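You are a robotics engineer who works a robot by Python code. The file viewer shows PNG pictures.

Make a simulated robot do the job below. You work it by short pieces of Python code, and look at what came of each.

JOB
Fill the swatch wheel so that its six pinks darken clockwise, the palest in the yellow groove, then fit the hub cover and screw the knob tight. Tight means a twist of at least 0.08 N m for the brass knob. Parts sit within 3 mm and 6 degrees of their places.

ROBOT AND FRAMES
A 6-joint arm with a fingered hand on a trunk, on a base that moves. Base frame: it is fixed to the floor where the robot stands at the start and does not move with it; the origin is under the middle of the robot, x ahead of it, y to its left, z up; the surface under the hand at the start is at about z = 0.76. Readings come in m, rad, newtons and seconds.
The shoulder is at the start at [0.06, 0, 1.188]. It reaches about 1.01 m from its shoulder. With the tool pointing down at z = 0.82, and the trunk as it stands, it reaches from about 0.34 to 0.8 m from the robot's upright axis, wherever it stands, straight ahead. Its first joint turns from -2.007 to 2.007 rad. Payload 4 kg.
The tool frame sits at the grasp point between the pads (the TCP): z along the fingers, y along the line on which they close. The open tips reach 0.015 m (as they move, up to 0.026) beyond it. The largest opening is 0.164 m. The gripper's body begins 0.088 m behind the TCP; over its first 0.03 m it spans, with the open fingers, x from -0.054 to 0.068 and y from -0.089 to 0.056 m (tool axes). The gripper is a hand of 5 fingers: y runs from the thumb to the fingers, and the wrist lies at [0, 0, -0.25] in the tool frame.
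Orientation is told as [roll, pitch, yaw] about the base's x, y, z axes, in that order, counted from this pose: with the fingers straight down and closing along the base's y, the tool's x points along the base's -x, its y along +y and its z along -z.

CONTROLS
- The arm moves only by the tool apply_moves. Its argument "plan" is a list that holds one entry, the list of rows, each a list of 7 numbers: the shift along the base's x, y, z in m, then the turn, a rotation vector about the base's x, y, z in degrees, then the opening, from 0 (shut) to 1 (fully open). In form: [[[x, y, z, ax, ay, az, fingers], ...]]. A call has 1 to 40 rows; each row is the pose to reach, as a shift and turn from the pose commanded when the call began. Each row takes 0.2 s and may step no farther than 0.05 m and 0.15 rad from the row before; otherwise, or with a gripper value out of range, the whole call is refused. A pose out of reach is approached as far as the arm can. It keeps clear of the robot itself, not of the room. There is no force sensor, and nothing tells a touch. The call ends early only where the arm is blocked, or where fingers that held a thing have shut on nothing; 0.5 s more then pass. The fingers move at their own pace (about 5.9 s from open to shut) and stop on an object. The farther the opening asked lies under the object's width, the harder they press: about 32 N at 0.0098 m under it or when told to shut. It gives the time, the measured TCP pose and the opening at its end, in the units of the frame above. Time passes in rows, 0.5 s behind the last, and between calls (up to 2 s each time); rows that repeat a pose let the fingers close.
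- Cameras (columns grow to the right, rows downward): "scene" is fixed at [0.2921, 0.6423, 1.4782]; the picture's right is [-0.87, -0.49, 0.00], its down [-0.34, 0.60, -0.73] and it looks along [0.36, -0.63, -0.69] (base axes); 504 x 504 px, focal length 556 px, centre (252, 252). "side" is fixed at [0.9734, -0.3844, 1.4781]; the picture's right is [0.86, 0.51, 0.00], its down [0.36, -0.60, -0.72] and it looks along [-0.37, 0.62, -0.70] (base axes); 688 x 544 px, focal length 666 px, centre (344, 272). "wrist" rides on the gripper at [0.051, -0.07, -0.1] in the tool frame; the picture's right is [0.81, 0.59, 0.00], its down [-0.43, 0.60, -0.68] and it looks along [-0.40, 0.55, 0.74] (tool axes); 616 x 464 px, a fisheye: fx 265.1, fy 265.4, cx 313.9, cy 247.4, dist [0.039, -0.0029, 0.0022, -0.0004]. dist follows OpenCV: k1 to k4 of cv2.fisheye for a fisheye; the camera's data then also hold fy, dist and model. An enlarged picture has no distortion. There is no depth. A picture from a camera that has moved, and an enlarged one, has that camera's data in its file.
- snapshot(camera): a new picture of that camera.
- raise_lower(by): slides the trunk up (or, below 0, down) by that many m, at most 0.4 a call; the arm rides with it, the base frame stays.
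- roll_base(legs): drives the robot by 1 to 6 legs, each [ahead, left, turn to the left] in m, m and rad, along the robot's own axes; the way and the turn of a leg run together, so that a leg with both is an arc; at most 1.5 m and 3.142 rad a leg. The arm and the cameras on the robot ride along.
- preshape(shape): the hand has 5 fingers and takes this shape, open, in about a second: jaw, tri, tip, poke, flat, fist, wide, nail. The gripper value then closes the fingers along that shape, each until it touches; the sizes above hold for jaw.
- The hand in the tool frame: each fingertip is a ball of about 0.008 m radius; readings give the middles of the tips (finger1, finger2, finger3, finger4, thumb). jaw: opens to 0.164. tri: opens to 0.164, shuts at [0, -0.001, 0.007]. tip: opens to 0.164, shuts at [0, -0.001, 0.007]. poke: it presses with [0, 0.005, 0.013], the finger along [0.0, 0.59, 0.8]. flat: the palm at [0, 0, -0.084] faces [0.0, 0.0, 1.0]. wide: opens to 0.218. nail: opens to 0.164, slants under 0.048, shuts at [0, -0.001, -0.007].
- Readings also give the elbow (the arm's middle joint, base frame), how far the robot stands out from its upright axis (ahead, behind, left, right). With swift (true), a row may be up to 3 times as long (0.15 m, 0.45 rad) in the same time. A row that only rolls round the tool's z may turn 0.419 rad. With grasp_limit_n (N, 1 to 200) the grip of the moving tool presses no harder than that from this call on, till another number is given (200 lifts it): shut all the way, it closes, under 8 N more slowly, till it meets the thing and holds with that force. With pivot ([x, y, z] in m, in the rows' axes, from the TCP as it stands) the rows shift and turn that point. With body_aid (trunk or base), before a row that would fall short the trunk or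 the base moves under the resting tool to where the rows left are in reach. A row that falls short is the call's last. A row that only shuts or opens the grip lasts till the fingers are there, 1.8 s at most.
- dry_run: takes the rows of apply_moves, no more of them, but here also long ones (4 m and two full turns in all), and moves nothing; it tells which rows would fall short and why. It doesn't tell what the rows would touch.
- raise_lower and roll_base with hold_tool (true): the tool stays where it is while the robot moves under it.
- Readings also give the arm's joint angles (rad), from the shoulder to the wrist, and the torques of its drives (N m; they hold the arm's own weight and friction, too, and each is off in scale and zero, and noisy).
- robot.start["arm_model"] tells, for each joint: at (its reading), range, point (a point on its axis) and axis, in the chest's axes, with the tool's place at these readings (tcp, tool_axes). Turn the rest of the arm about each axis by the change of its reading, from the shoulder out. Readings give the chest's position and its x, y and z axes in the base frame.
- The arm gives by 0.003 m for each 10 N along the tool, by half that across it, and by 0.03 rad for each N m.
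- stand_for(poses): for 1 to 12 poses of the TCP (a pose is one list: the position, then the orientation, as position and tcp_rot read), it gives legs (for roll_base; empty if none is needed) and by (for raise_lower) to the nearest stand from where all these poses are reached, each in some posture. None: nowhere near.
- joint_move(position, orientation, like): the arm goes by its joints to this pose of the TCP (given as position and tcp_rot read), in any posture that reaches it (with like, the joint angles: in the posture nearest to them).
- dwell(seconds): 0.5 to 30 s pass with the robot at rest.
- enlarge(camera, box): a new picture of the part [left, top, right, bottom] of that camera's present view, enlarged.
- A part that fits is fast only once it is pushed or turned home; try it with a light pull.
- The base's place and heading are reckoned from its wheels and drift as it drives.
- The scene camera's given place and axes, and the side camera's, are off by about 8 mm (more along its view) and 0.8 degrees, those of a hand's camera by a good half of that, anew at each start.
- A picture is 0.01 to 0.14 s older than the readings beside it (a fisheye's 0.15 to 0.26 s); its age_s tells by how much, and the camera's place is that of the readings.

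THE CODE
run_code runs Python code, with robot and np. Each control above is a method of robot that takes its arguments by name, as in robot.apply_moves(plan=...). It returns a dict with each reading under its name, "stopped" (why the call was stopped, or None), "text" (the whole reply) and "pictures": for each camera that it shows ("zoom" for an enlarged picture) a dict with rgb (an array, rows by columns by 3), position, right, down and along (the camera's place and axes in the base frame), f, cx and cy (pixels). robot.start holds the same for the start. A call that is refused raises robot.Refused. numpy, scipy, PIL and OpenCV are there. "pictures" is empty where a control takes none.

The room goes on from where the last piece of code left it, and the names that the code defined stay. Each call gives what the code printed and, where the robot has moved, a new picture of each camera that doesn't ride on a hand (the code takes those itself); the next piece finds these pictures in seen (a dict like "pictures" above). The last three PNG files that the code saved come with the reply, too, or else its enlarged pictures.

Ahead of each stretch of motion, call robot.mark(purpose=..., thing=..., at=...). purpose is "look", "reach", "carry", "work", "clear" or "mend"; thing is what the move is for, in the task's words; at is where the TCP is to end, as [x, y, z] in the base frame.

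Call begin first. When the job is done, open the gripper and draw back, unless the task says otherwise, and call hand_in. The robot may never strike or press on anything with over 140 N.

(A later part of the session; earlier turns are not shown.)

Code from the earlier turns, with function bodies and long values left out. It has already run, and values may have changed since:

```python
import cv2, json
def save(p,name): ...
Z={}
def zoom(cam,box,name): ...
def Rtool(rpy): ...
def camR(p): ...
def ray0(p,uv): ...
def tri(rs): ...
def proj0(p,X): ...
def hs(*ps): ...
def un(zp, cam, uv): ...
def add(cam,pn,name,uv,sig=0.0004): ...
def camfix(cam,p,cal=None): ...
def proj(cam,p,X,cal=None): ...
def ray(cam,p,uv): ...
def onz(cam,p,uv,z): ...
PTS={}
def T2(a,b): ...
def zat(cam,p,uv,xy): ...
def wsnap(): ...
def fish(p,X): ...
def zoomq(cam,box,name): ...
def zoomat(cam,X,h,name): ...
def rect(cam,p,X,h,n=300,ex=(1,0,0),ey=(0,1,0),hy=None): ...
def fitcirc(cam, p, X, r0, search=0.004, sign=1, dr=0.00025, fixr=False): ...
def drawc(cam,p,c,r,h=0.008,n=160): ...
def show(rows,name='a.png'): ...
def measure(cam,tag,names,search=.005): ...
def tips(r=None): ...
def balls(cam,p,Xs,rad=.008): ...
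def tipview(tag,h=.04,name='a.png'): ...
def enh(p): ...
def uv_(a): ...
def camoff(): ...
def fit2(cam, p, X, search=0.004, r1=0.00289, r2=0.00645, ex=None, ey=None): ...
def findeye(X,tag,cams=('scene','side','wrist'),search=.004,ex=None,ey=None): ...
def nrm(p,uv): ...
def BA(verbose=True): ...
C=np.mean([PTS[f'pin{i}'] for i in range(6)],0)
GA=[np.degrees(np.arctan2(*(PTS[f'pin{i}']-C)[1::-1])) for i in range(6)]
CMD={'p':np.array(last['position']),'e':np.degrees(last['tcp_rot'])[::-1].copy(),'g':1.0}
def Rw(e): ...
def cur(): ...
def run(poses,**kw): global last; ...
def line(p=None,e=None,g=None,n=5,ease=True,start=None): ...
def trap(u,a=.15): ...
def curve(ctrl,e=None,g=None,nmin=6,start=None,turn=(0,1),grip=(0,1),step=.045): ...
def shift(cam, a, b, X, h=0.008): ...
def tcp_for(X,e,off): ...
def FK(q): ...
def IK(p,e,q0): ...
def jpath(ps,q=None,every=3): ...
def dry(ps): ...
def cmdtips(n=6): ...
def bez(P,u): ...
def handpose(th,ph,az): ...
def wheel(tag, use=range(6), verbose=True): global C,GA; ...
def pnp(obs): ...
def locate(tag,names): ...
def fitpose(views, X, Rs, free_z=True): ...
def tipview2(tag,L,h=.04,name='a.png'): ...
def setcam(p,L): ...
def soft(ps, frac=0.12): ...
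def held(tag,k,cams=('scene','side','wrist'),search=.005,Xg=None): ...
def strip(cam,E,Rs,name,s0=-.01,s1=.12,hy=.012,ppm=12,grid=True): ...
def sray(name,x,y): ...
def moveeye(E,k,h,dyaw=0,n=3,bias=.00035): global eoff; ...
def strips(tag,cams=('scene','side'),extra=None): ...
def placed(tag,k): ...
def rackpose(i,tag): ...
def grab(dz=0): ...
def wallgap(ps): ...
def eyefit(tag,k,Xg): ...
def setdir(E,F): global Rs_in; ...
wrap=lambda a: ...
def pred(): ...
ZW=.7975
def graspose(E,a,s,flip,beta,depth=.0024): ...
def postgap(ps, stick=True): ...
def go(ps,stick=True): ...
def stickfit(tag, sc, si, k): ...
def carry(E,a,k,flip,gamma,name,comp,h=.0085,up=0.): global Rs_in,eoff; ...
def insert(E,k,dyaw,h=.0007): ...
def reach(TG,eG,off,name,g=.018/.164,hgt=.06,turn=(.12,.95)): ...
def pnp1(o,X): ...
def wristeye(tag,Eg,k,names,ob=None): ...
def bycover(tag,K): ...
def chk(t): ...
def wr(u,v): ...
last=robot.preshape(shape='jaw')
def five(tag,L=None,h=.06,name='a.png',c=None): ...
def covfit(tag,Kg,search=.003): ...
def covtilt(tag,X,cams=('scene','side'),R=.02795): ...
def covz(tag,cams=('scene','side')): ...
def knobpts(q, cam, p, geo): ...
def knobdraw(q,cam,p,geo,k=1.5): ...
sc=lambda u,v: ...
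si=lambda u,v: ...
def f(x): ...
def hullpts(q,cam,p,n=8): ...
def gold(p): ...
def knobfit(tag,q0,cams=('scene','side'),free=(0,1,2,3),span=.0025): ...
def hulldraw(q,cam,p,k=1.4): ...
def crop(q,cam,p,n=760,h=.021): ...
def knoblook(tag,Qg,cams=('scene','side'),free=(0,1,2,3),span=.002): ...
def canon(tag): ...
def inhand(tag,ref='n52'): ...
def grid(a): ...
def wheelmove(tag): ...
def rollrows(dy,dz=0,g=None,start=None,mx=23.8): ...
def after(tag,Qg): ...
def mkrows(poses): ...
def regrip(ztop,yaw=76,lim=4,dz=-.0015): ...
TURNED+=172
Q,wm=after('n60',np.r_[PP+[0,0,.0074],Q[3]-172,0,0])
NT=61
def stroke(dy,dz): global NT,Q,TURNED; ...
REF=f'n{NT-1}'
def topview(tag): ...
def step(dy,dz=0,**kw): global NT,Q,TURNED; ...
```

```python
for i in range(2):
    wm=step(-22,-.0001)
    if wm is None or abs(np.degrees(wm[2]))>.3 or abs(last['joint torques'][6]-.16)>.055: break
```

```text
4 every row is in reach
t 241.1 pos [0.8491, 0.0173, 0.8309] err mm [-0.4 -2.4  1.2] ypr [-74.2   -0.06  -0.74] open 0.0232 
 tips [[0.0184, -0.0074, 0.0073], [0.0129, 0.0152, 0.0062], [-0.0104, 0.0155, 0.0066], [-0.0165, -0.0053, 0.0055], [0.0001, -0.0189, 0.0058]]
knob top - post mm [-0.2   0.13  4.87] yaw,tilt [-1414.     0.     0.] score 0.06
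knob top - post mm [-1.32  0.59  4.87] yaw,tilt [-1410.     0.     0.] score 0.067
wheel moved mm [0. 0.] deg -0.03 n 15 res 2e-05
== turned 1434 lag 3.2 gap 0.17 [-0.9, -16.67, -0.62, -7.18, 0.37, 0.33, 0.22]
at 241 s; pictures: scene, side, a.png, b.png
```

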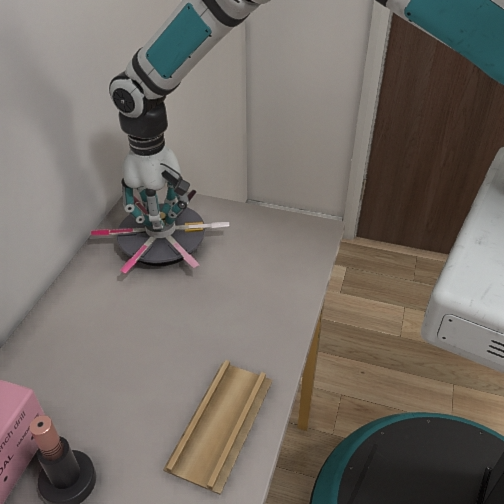

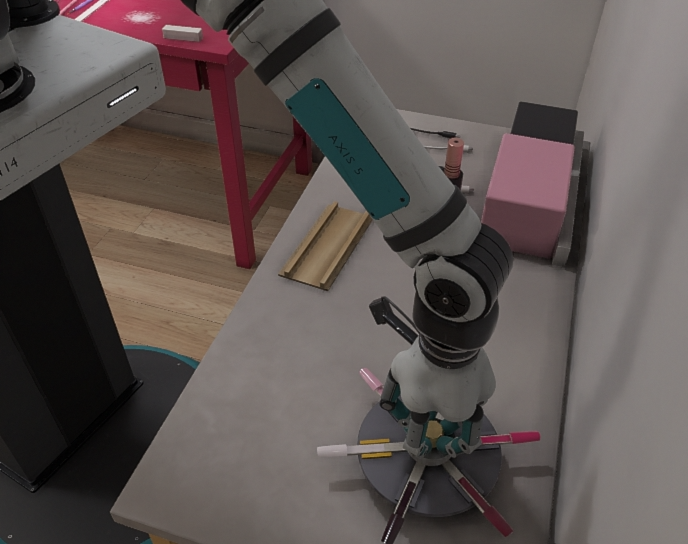

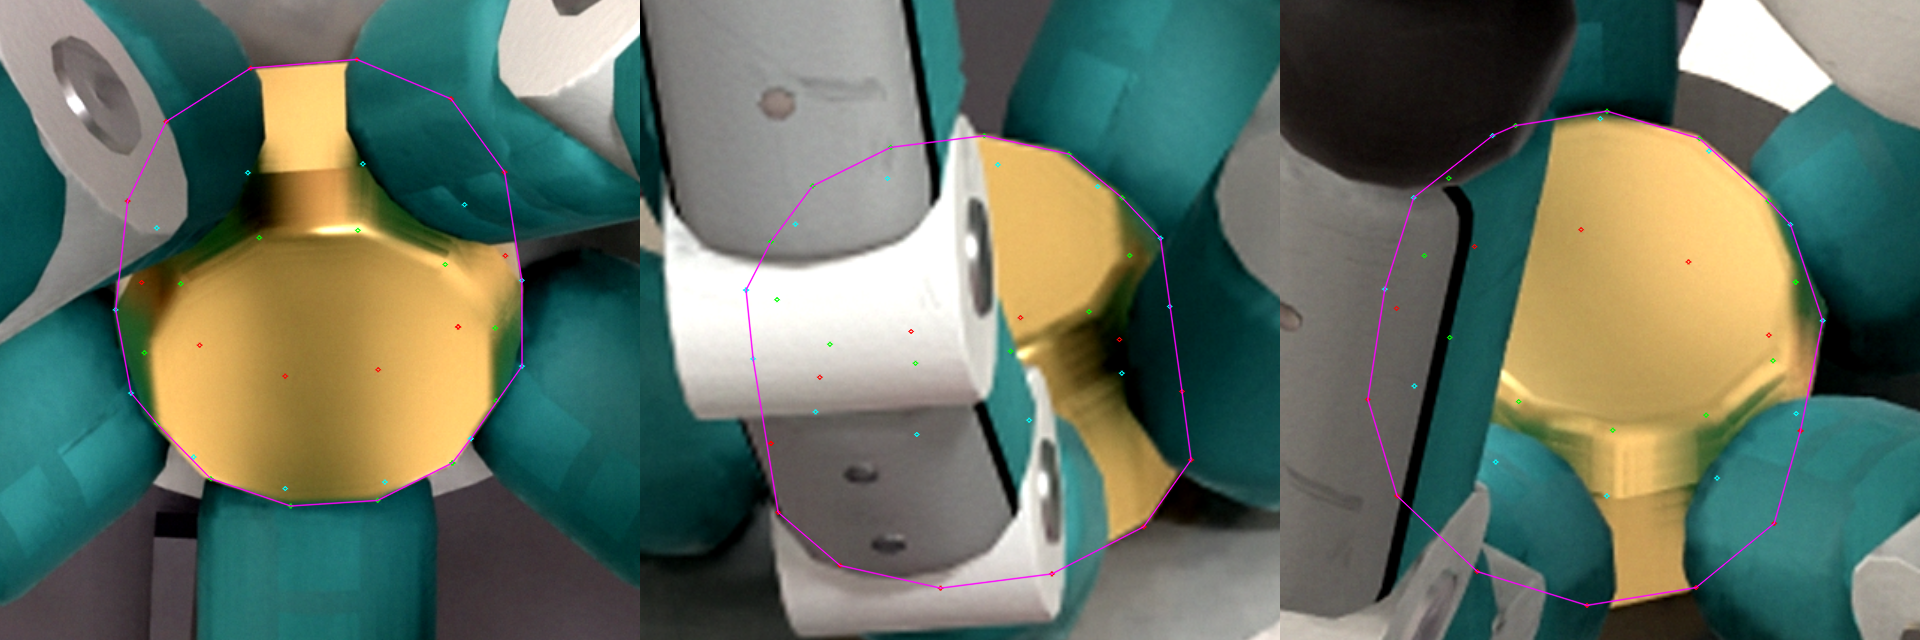

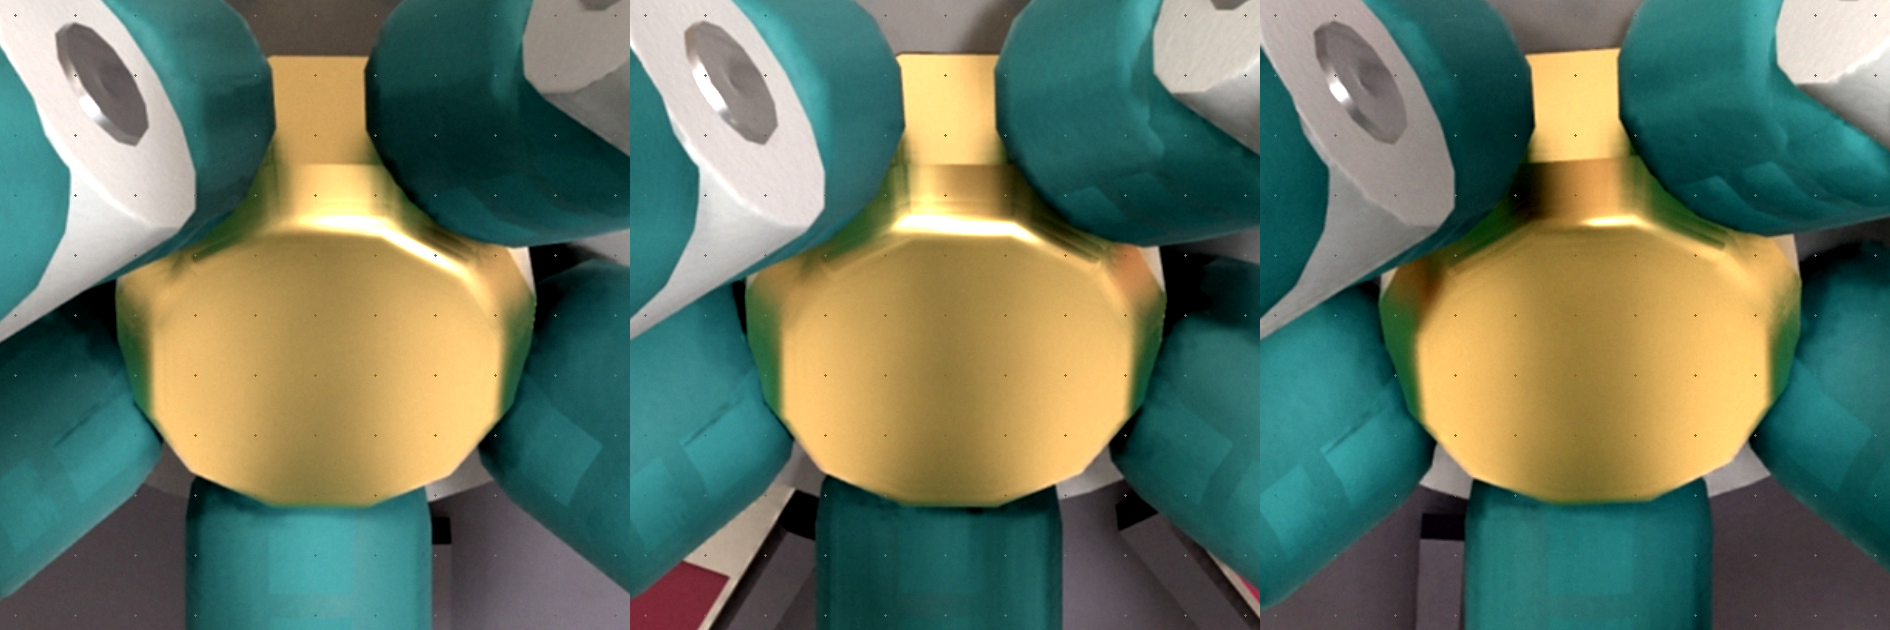

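```python
wm=step(-18,-.0003); print(last['text'])
```

```text
4 every row is in reach
t 242.1 pos [0.8488, 0.0177, 0.8309] err mm [-0.7 -2.   1.5] ypr [-91.85  -0.23  -0.8 ] open 0.0225 
 tips [[0.018, -0.0087, 0.007], [0.0129, 0.0152, 0.0062], [-0.0102, 0.0149, 0.0074], [-0.0165, -0.0053, 0.0055], [-0.0003, -0.0196, 0.0069]]
knob top - post mm [-0.2   0.13  4.74] yaw,tilt [-1423.5     0.      0. ] score 0.107
knob top - post mm [-1.94  2.81  4.74] yaw,tilt [-1425.8     0.      0. ] score 0.056
wheel moved mm [0.01 0.01] deg -0.02 n 16 res 3e-05
== turned 1452 lag 8.4 gap 0.04 [-1.94, -16.77, -0.73, -7.76, 0.63, -0.2, 0.33]
time_s: 242.1
position: [0.8488, 0.0177, 0.8309]
tcp_rot: [-0.014, -0.004, -1.603]
opening: 0.0225
shape: jaw
fingertips: [[0.018, -0.0087, 0.007], [0.0129, 0.0152, 0.0062], [-0.0102, 0.0149, 0.0074], [-0.0165, -0.0053, 0.0055], [-0.0003, -0.0196, 0.0069]]
joint angles: [-0.028, 1.007, 0.0, 1.36, -0.003, 0.787, 0.063]
joint torques: [-1.94, -16.77, -0.73, -7.76, 0.63, -0.2, 0.33]
elbow: [0.5406, 0.0084, 1.3432]
joints allow a turn about the tool's z of: [2.967, -2.967]
trunk travel left (down, up): [-0.716, 0.274]
robot x, y, heading: [0.1576, 0.0039, -0.002]
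stands out: [0.746, 0.332, 0.308, 0.308]
chest position: [0.1627, 0.0015, 1.1883]
chest axes: [[1.0, 0.0004, -0.0018], [-0.0004, 1.0, -0.0005], [0.0018, 0.0005, 1.0]]
at 242 s; pictures: scene, side, a.png, b.png
```

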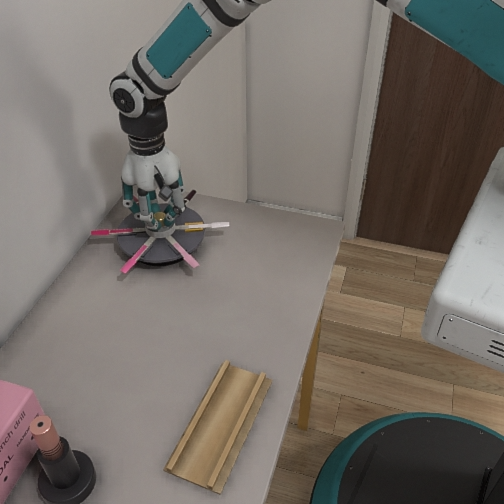

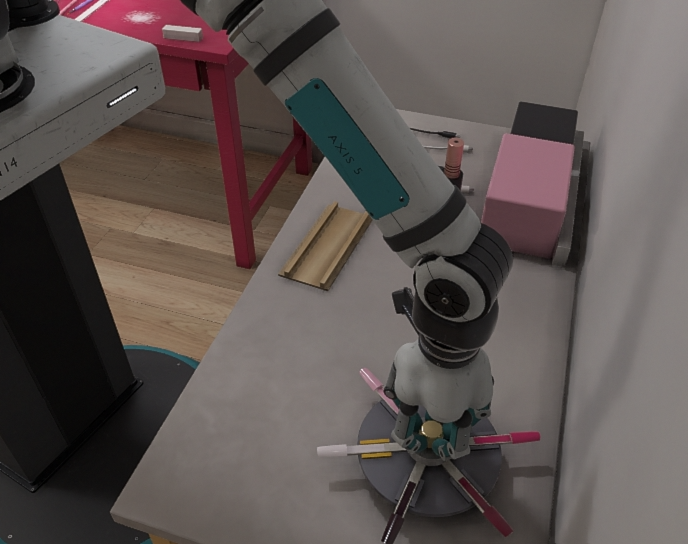

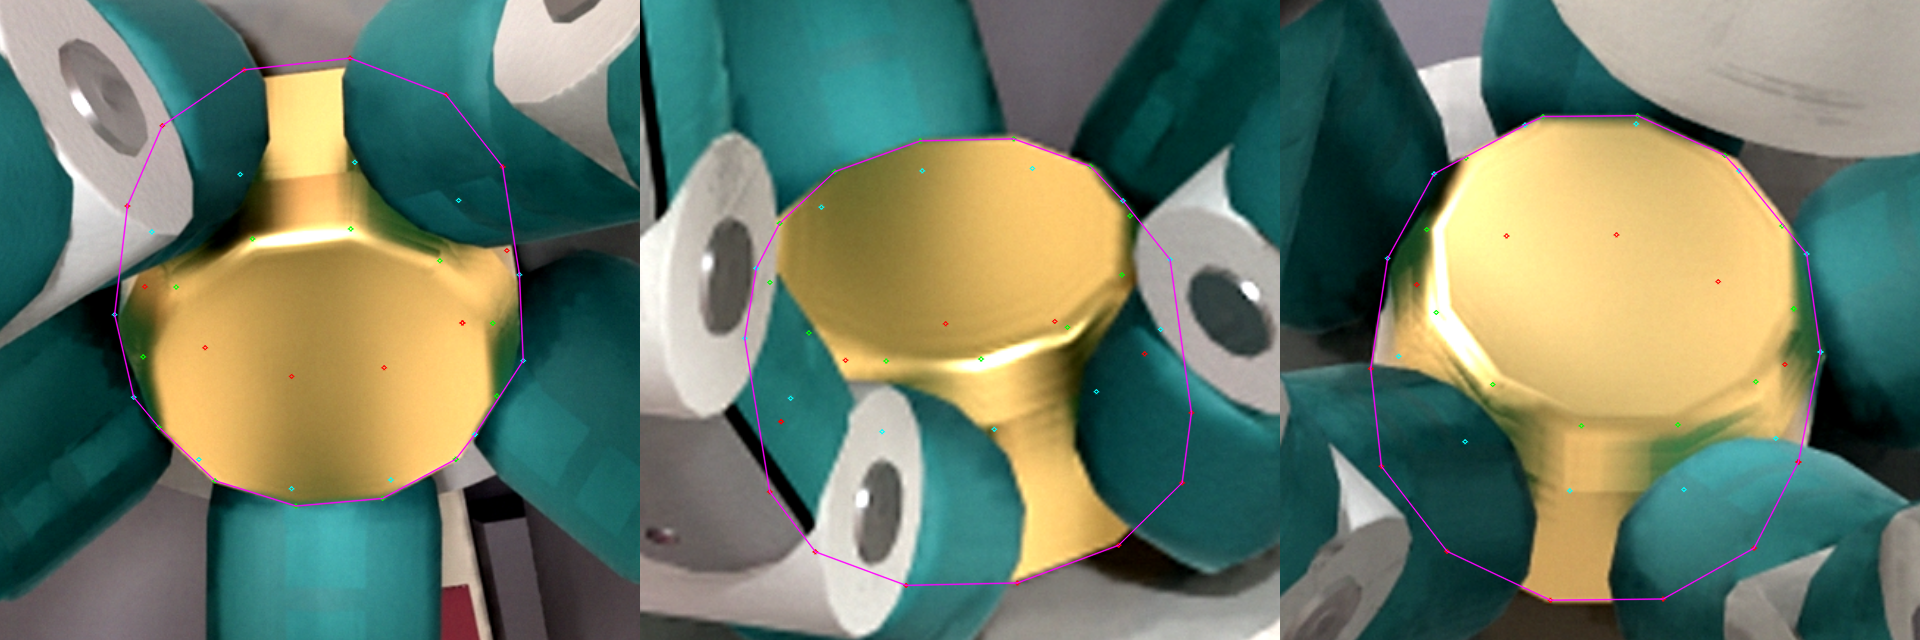

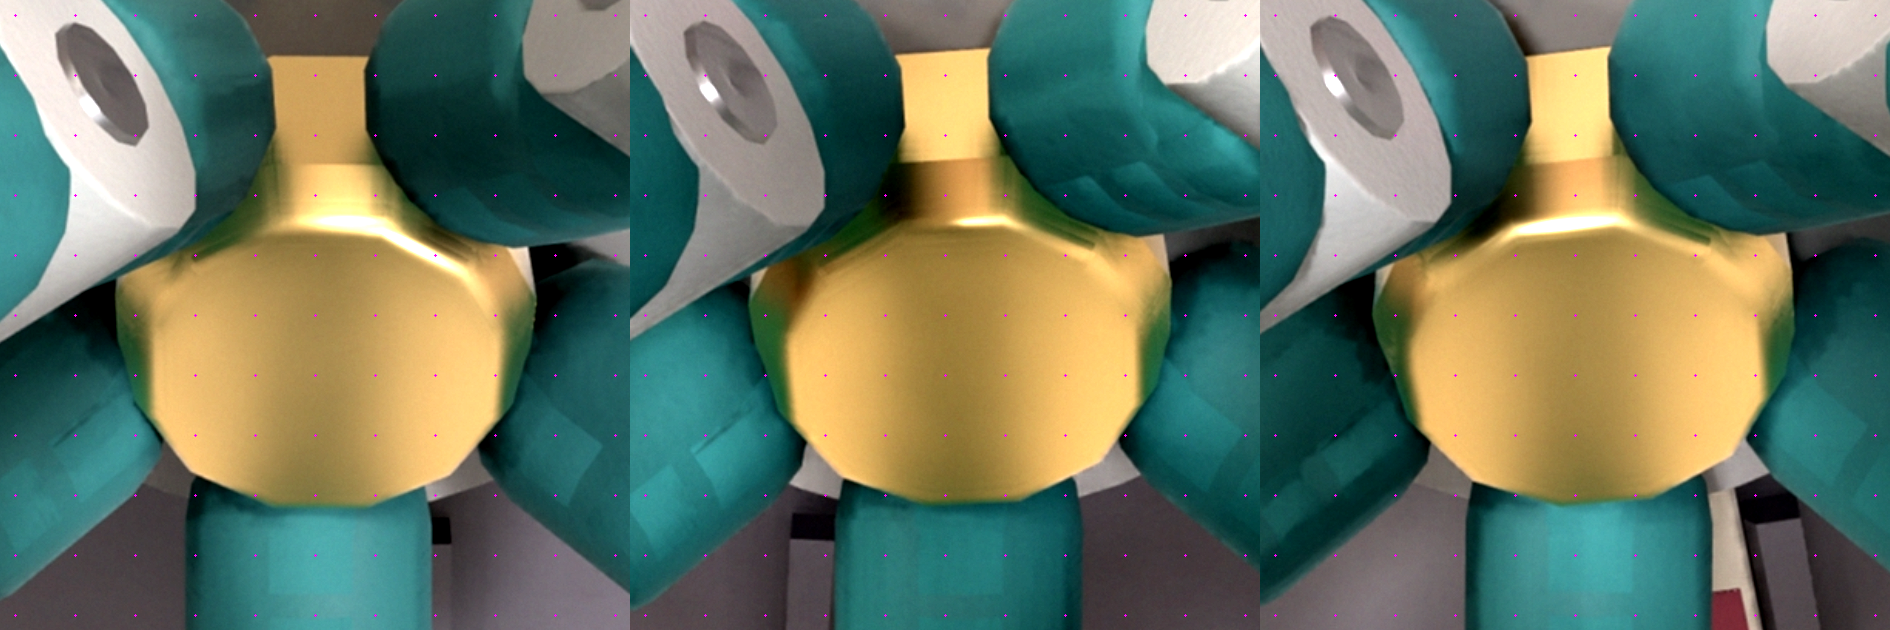

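```python
for i in range(6):
    r=robot.snapshot(camera='side'); print(r.get('time_s'),r.get('joint torques'))
print(r['text'][:600])
```

```text
None None
None None
None None
None None
None None
None None
taken
at 242 s; pictures: none, as the robot has not moved
```

```python
wm=step(-7,-.0002)
```

```text
4 every row is in reach
t 243.2 pos [0.8487, 0.0192, 0.8302] err mm [-0.8 -0.5  1. ] ypr [-98.55  -0.17  -0.52] open 0.023 
 tips [[0.0171, -0.0077, 0.0062], [0.0122, 0.0135, 0.0055], [-0.0103, 0.0164, 0.0064], [-0.0182, -0.0049, 0.0064], [-0.0003, -0.0196, 0.0069]]
knob top - post mm [-0.2   0.13  4.74] yaw,tilt [-1424.6     0.      0. ] score 0.107
knob top - post mm [1.22 0.44 4.74] yaw,tilt [-1422.4     0.      0. ] score 0.059
wheel moved mm [0.01 0.  ] deg -0.02 n 17 res 3e-05
== turned 1459 lag 5.9 gap 0.04 [-0.29, -16.82, -0.6, -7.1, 0.32, 0.19, 0.37]
at 243 s; pictures: scene, side, a.png, b.png
```

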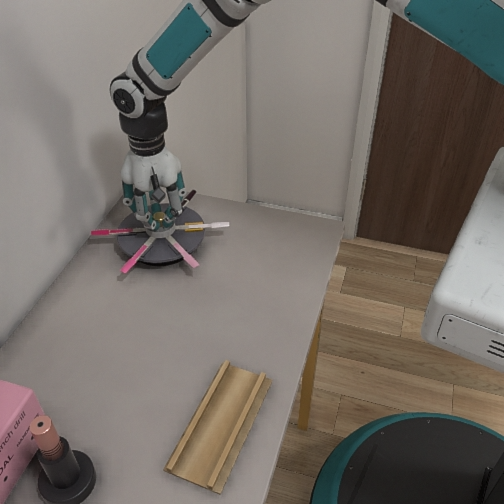

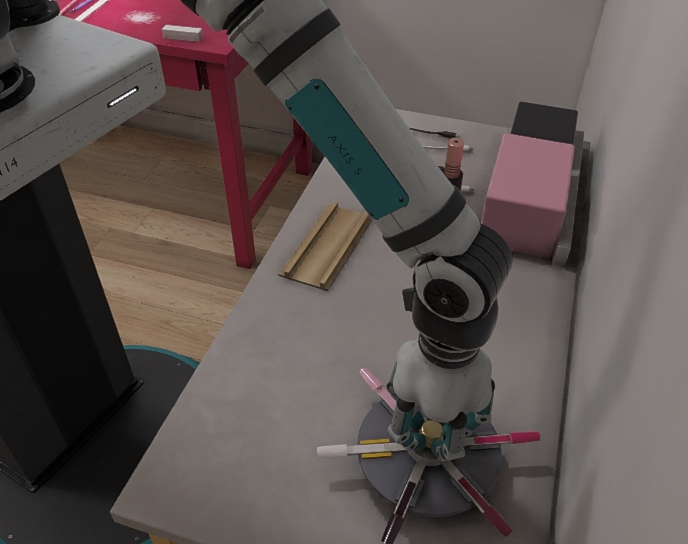

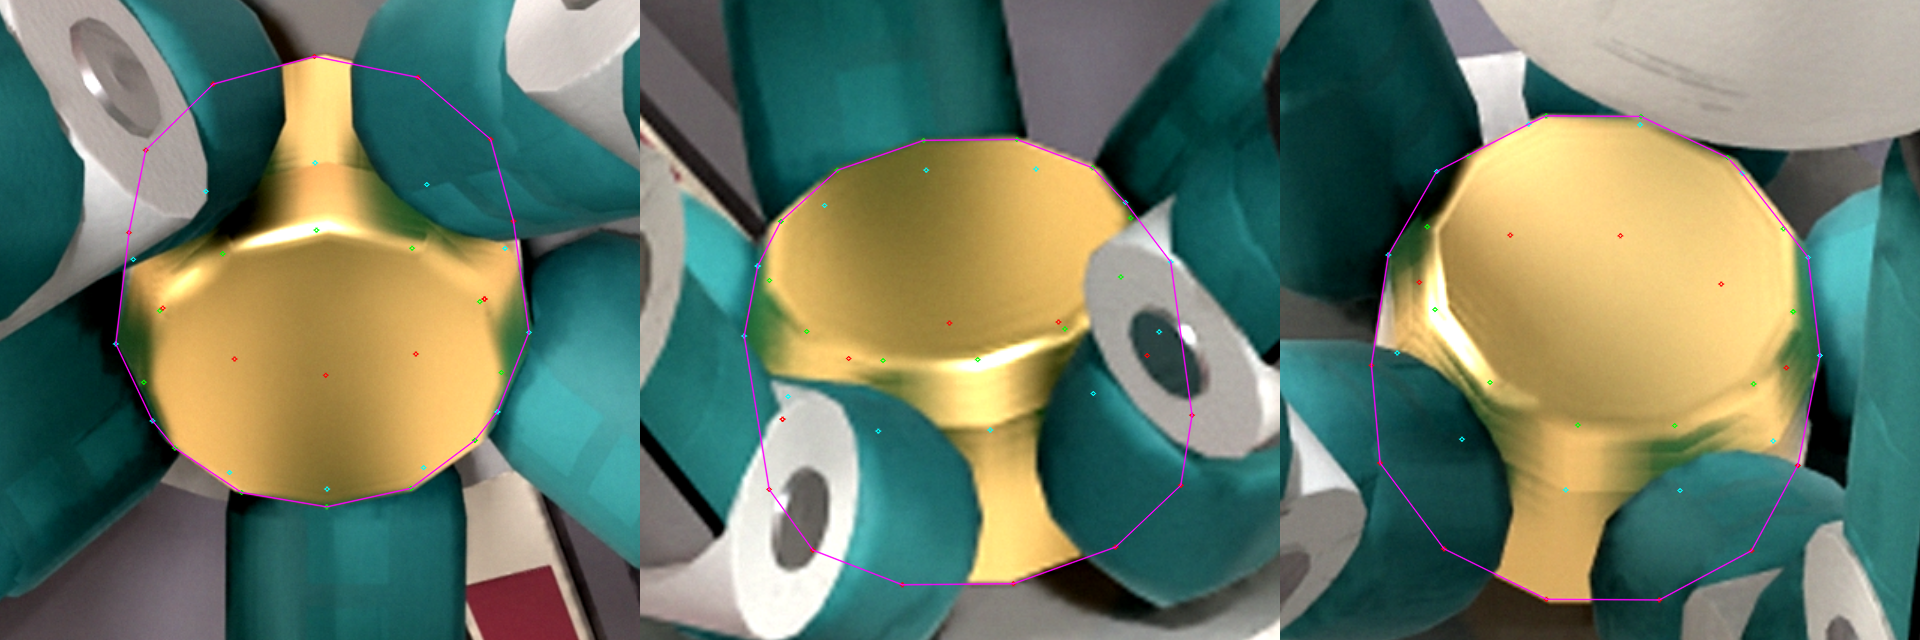

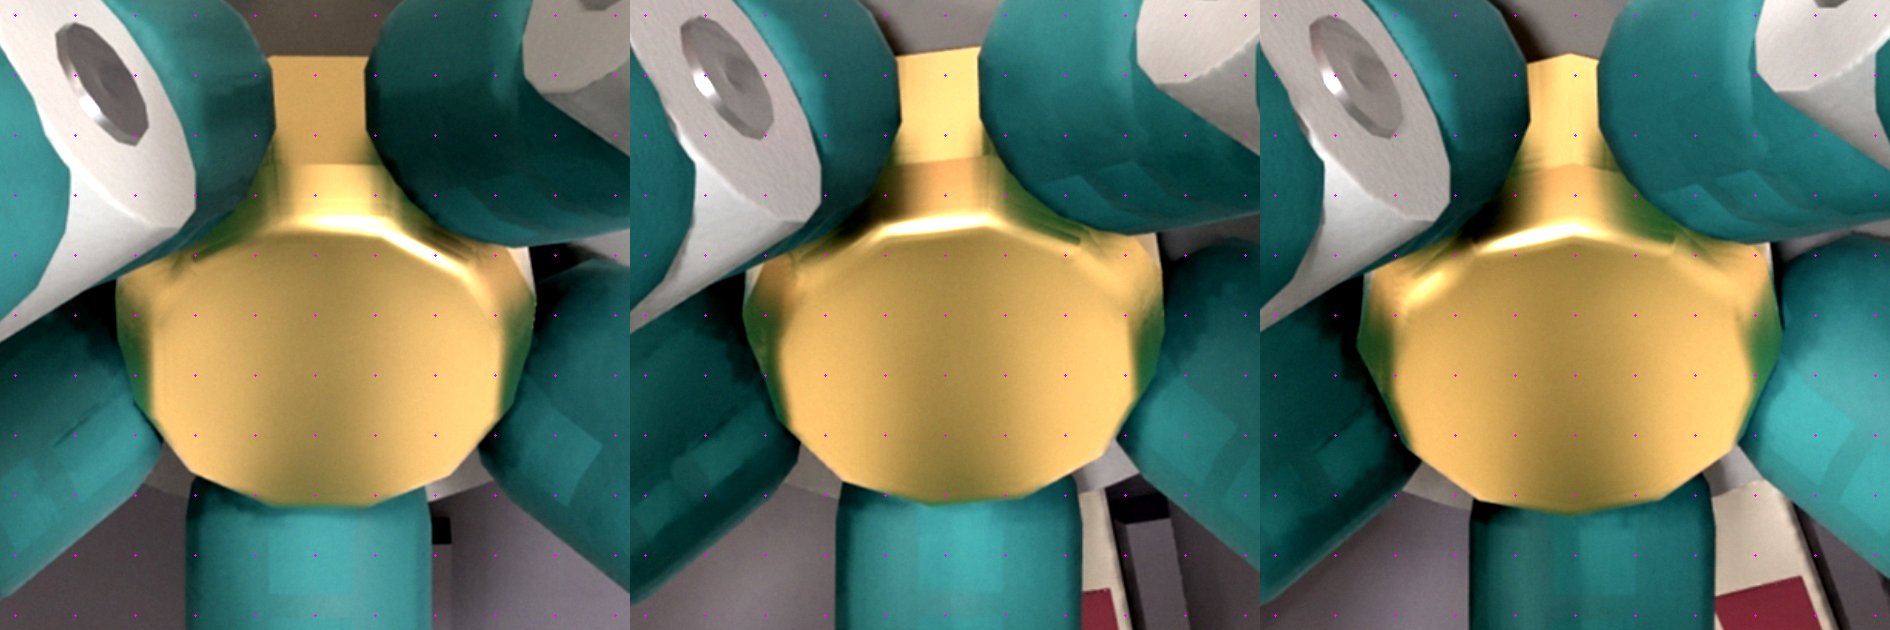

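```python
p0=CMD['p']+[0,0,.0025]; e=CMD['e'].copy(); tg=np.array([.69,-.02,.95])
robot.mark(purpose='clear',thing='brass knob',at=tg.tolist())
ps=[(p0,e,0),(p0,e,.04/.164),(p0+[0,0,.008],e,.045/.164)]
ps+=curve([p0+[0,0,.08],p0+[-.06,-.015,.115],tg],g=.10/.164,start=ps[-1],nmin=9)
dry(ps); run(soft(ps)); print(last['joint torques'])
Qo=Q.copy()
for cam in('scene','side'): zoomat(cam,Qo[:3]-[0,0,.008],.03,f'end_{cam}')
Qe=knobfit('end',Qo,span=.001); wheelmove('end')
ims=[zoomat('side',C,.14,'e1'),zoomat('scene',C,.14,'e2'),zoomat('side',C+[0,0,.01],.045,'e3'),zoomat('scene',C+[0,0,.01],.045,'e4')]
rz=lambda x:cv2.resize(enh(x),None,fx=700/x['rgb'].shape[0],fy=700/x['rgb'].shape[0])
show([[rz(x) for x in ims[:2]],[rz(x) for x in ims[2:]]])
rows=[]
for k in range(6):
    Eg=PTS[f'pin{k}'].copy(); Eg[2]=ZW+.0045
    rows.append([cv2.resize(strip(cam,Eg,Rw([GA[k],0,0]),f'fin{k}_{cam}'),None,fx=.6,fy=.6) for cam in('scene','side')])
show(rows,'b.png')
```

```text
12 every row is in reach
t 247.1 pos [0.6889, -0.0201, 0.9529] err mm [-1.1 -0.1  2.9] ypr [-99.06  -0.17  -0.52] open 0.0944 
 tips [[0.0513, -0.0165, 0.0069], [0.0336, 0.0449, 0.0071], [-0.0333, 0.0458, 0.0075], [-0.0514, -0.0175, 0.0068], [-0.0004, -0.056, 0.0066]]
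[0.23, -12.32, -0.67, -7.22, -0.04, 0.23, 0.17]
knob top - post mm [-0.06  0.14  4.79] yaw,tilt [-1425.1     0.      0. ] score 0.251
wheel moved mm [0.03 0.01] deg -0.02 n 24 res 3e-05
at 247 s; pictures: scene, side, a.png, b.png
```

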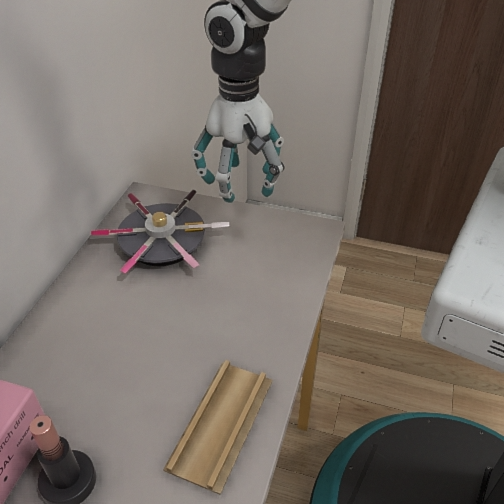

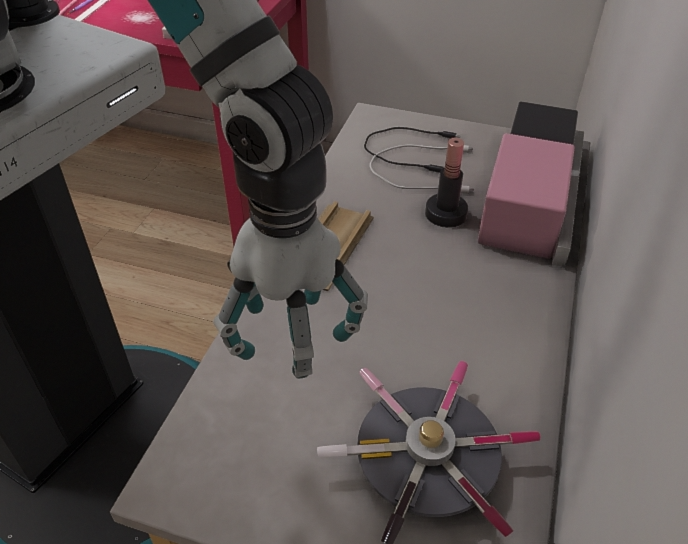

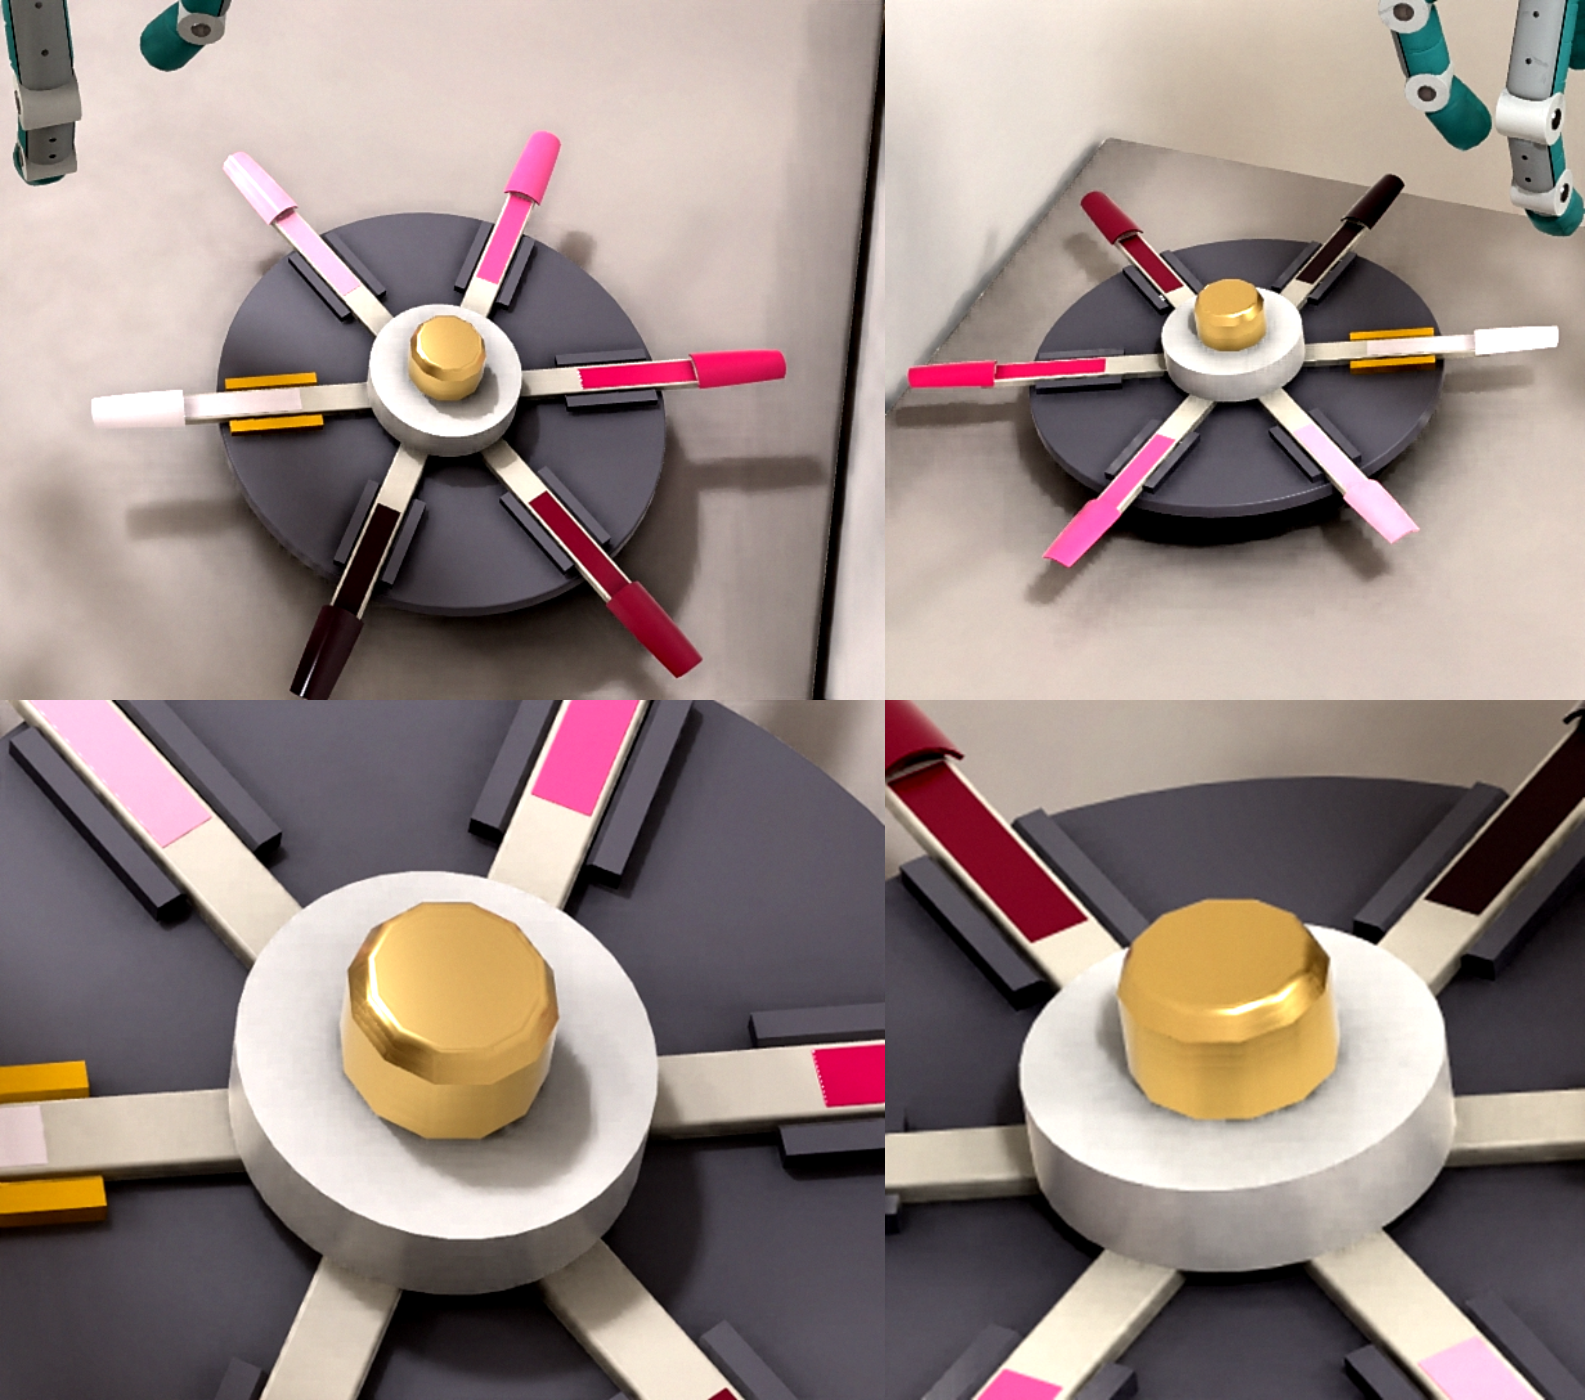

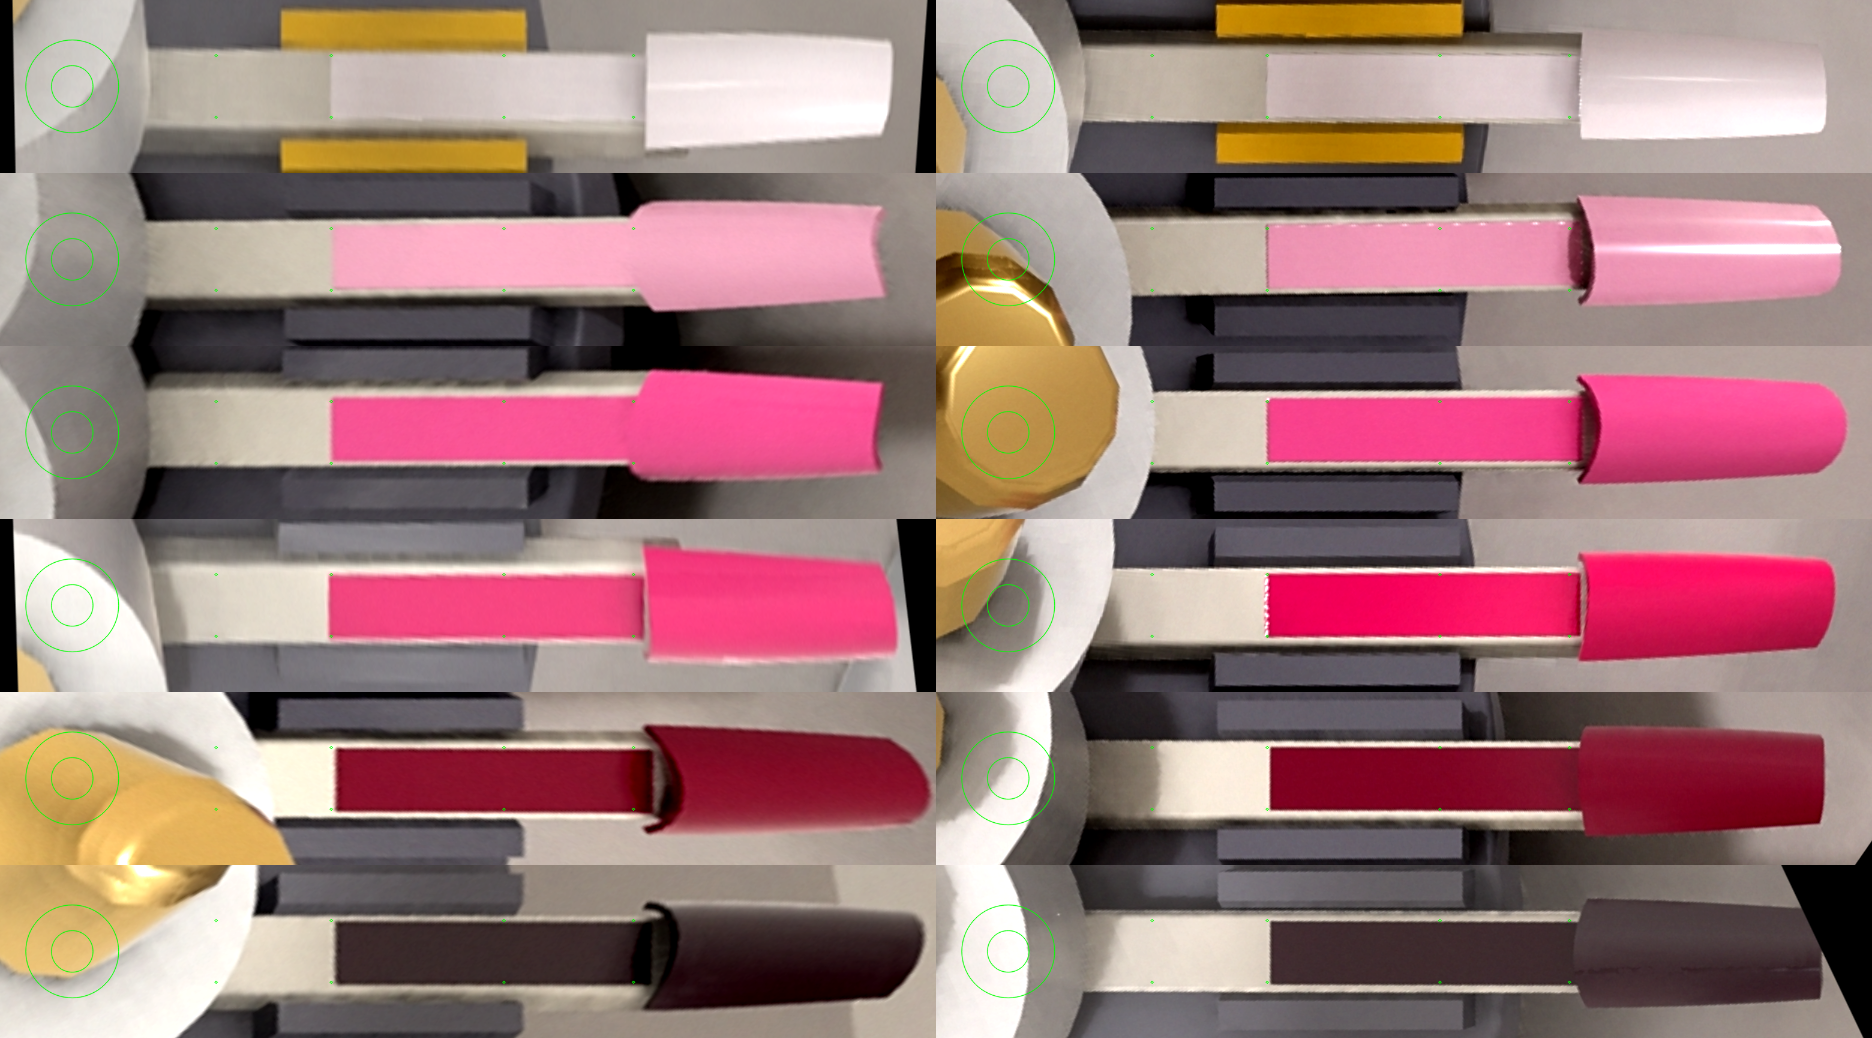

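Request:
hand_in()

```text
Handed in.
```

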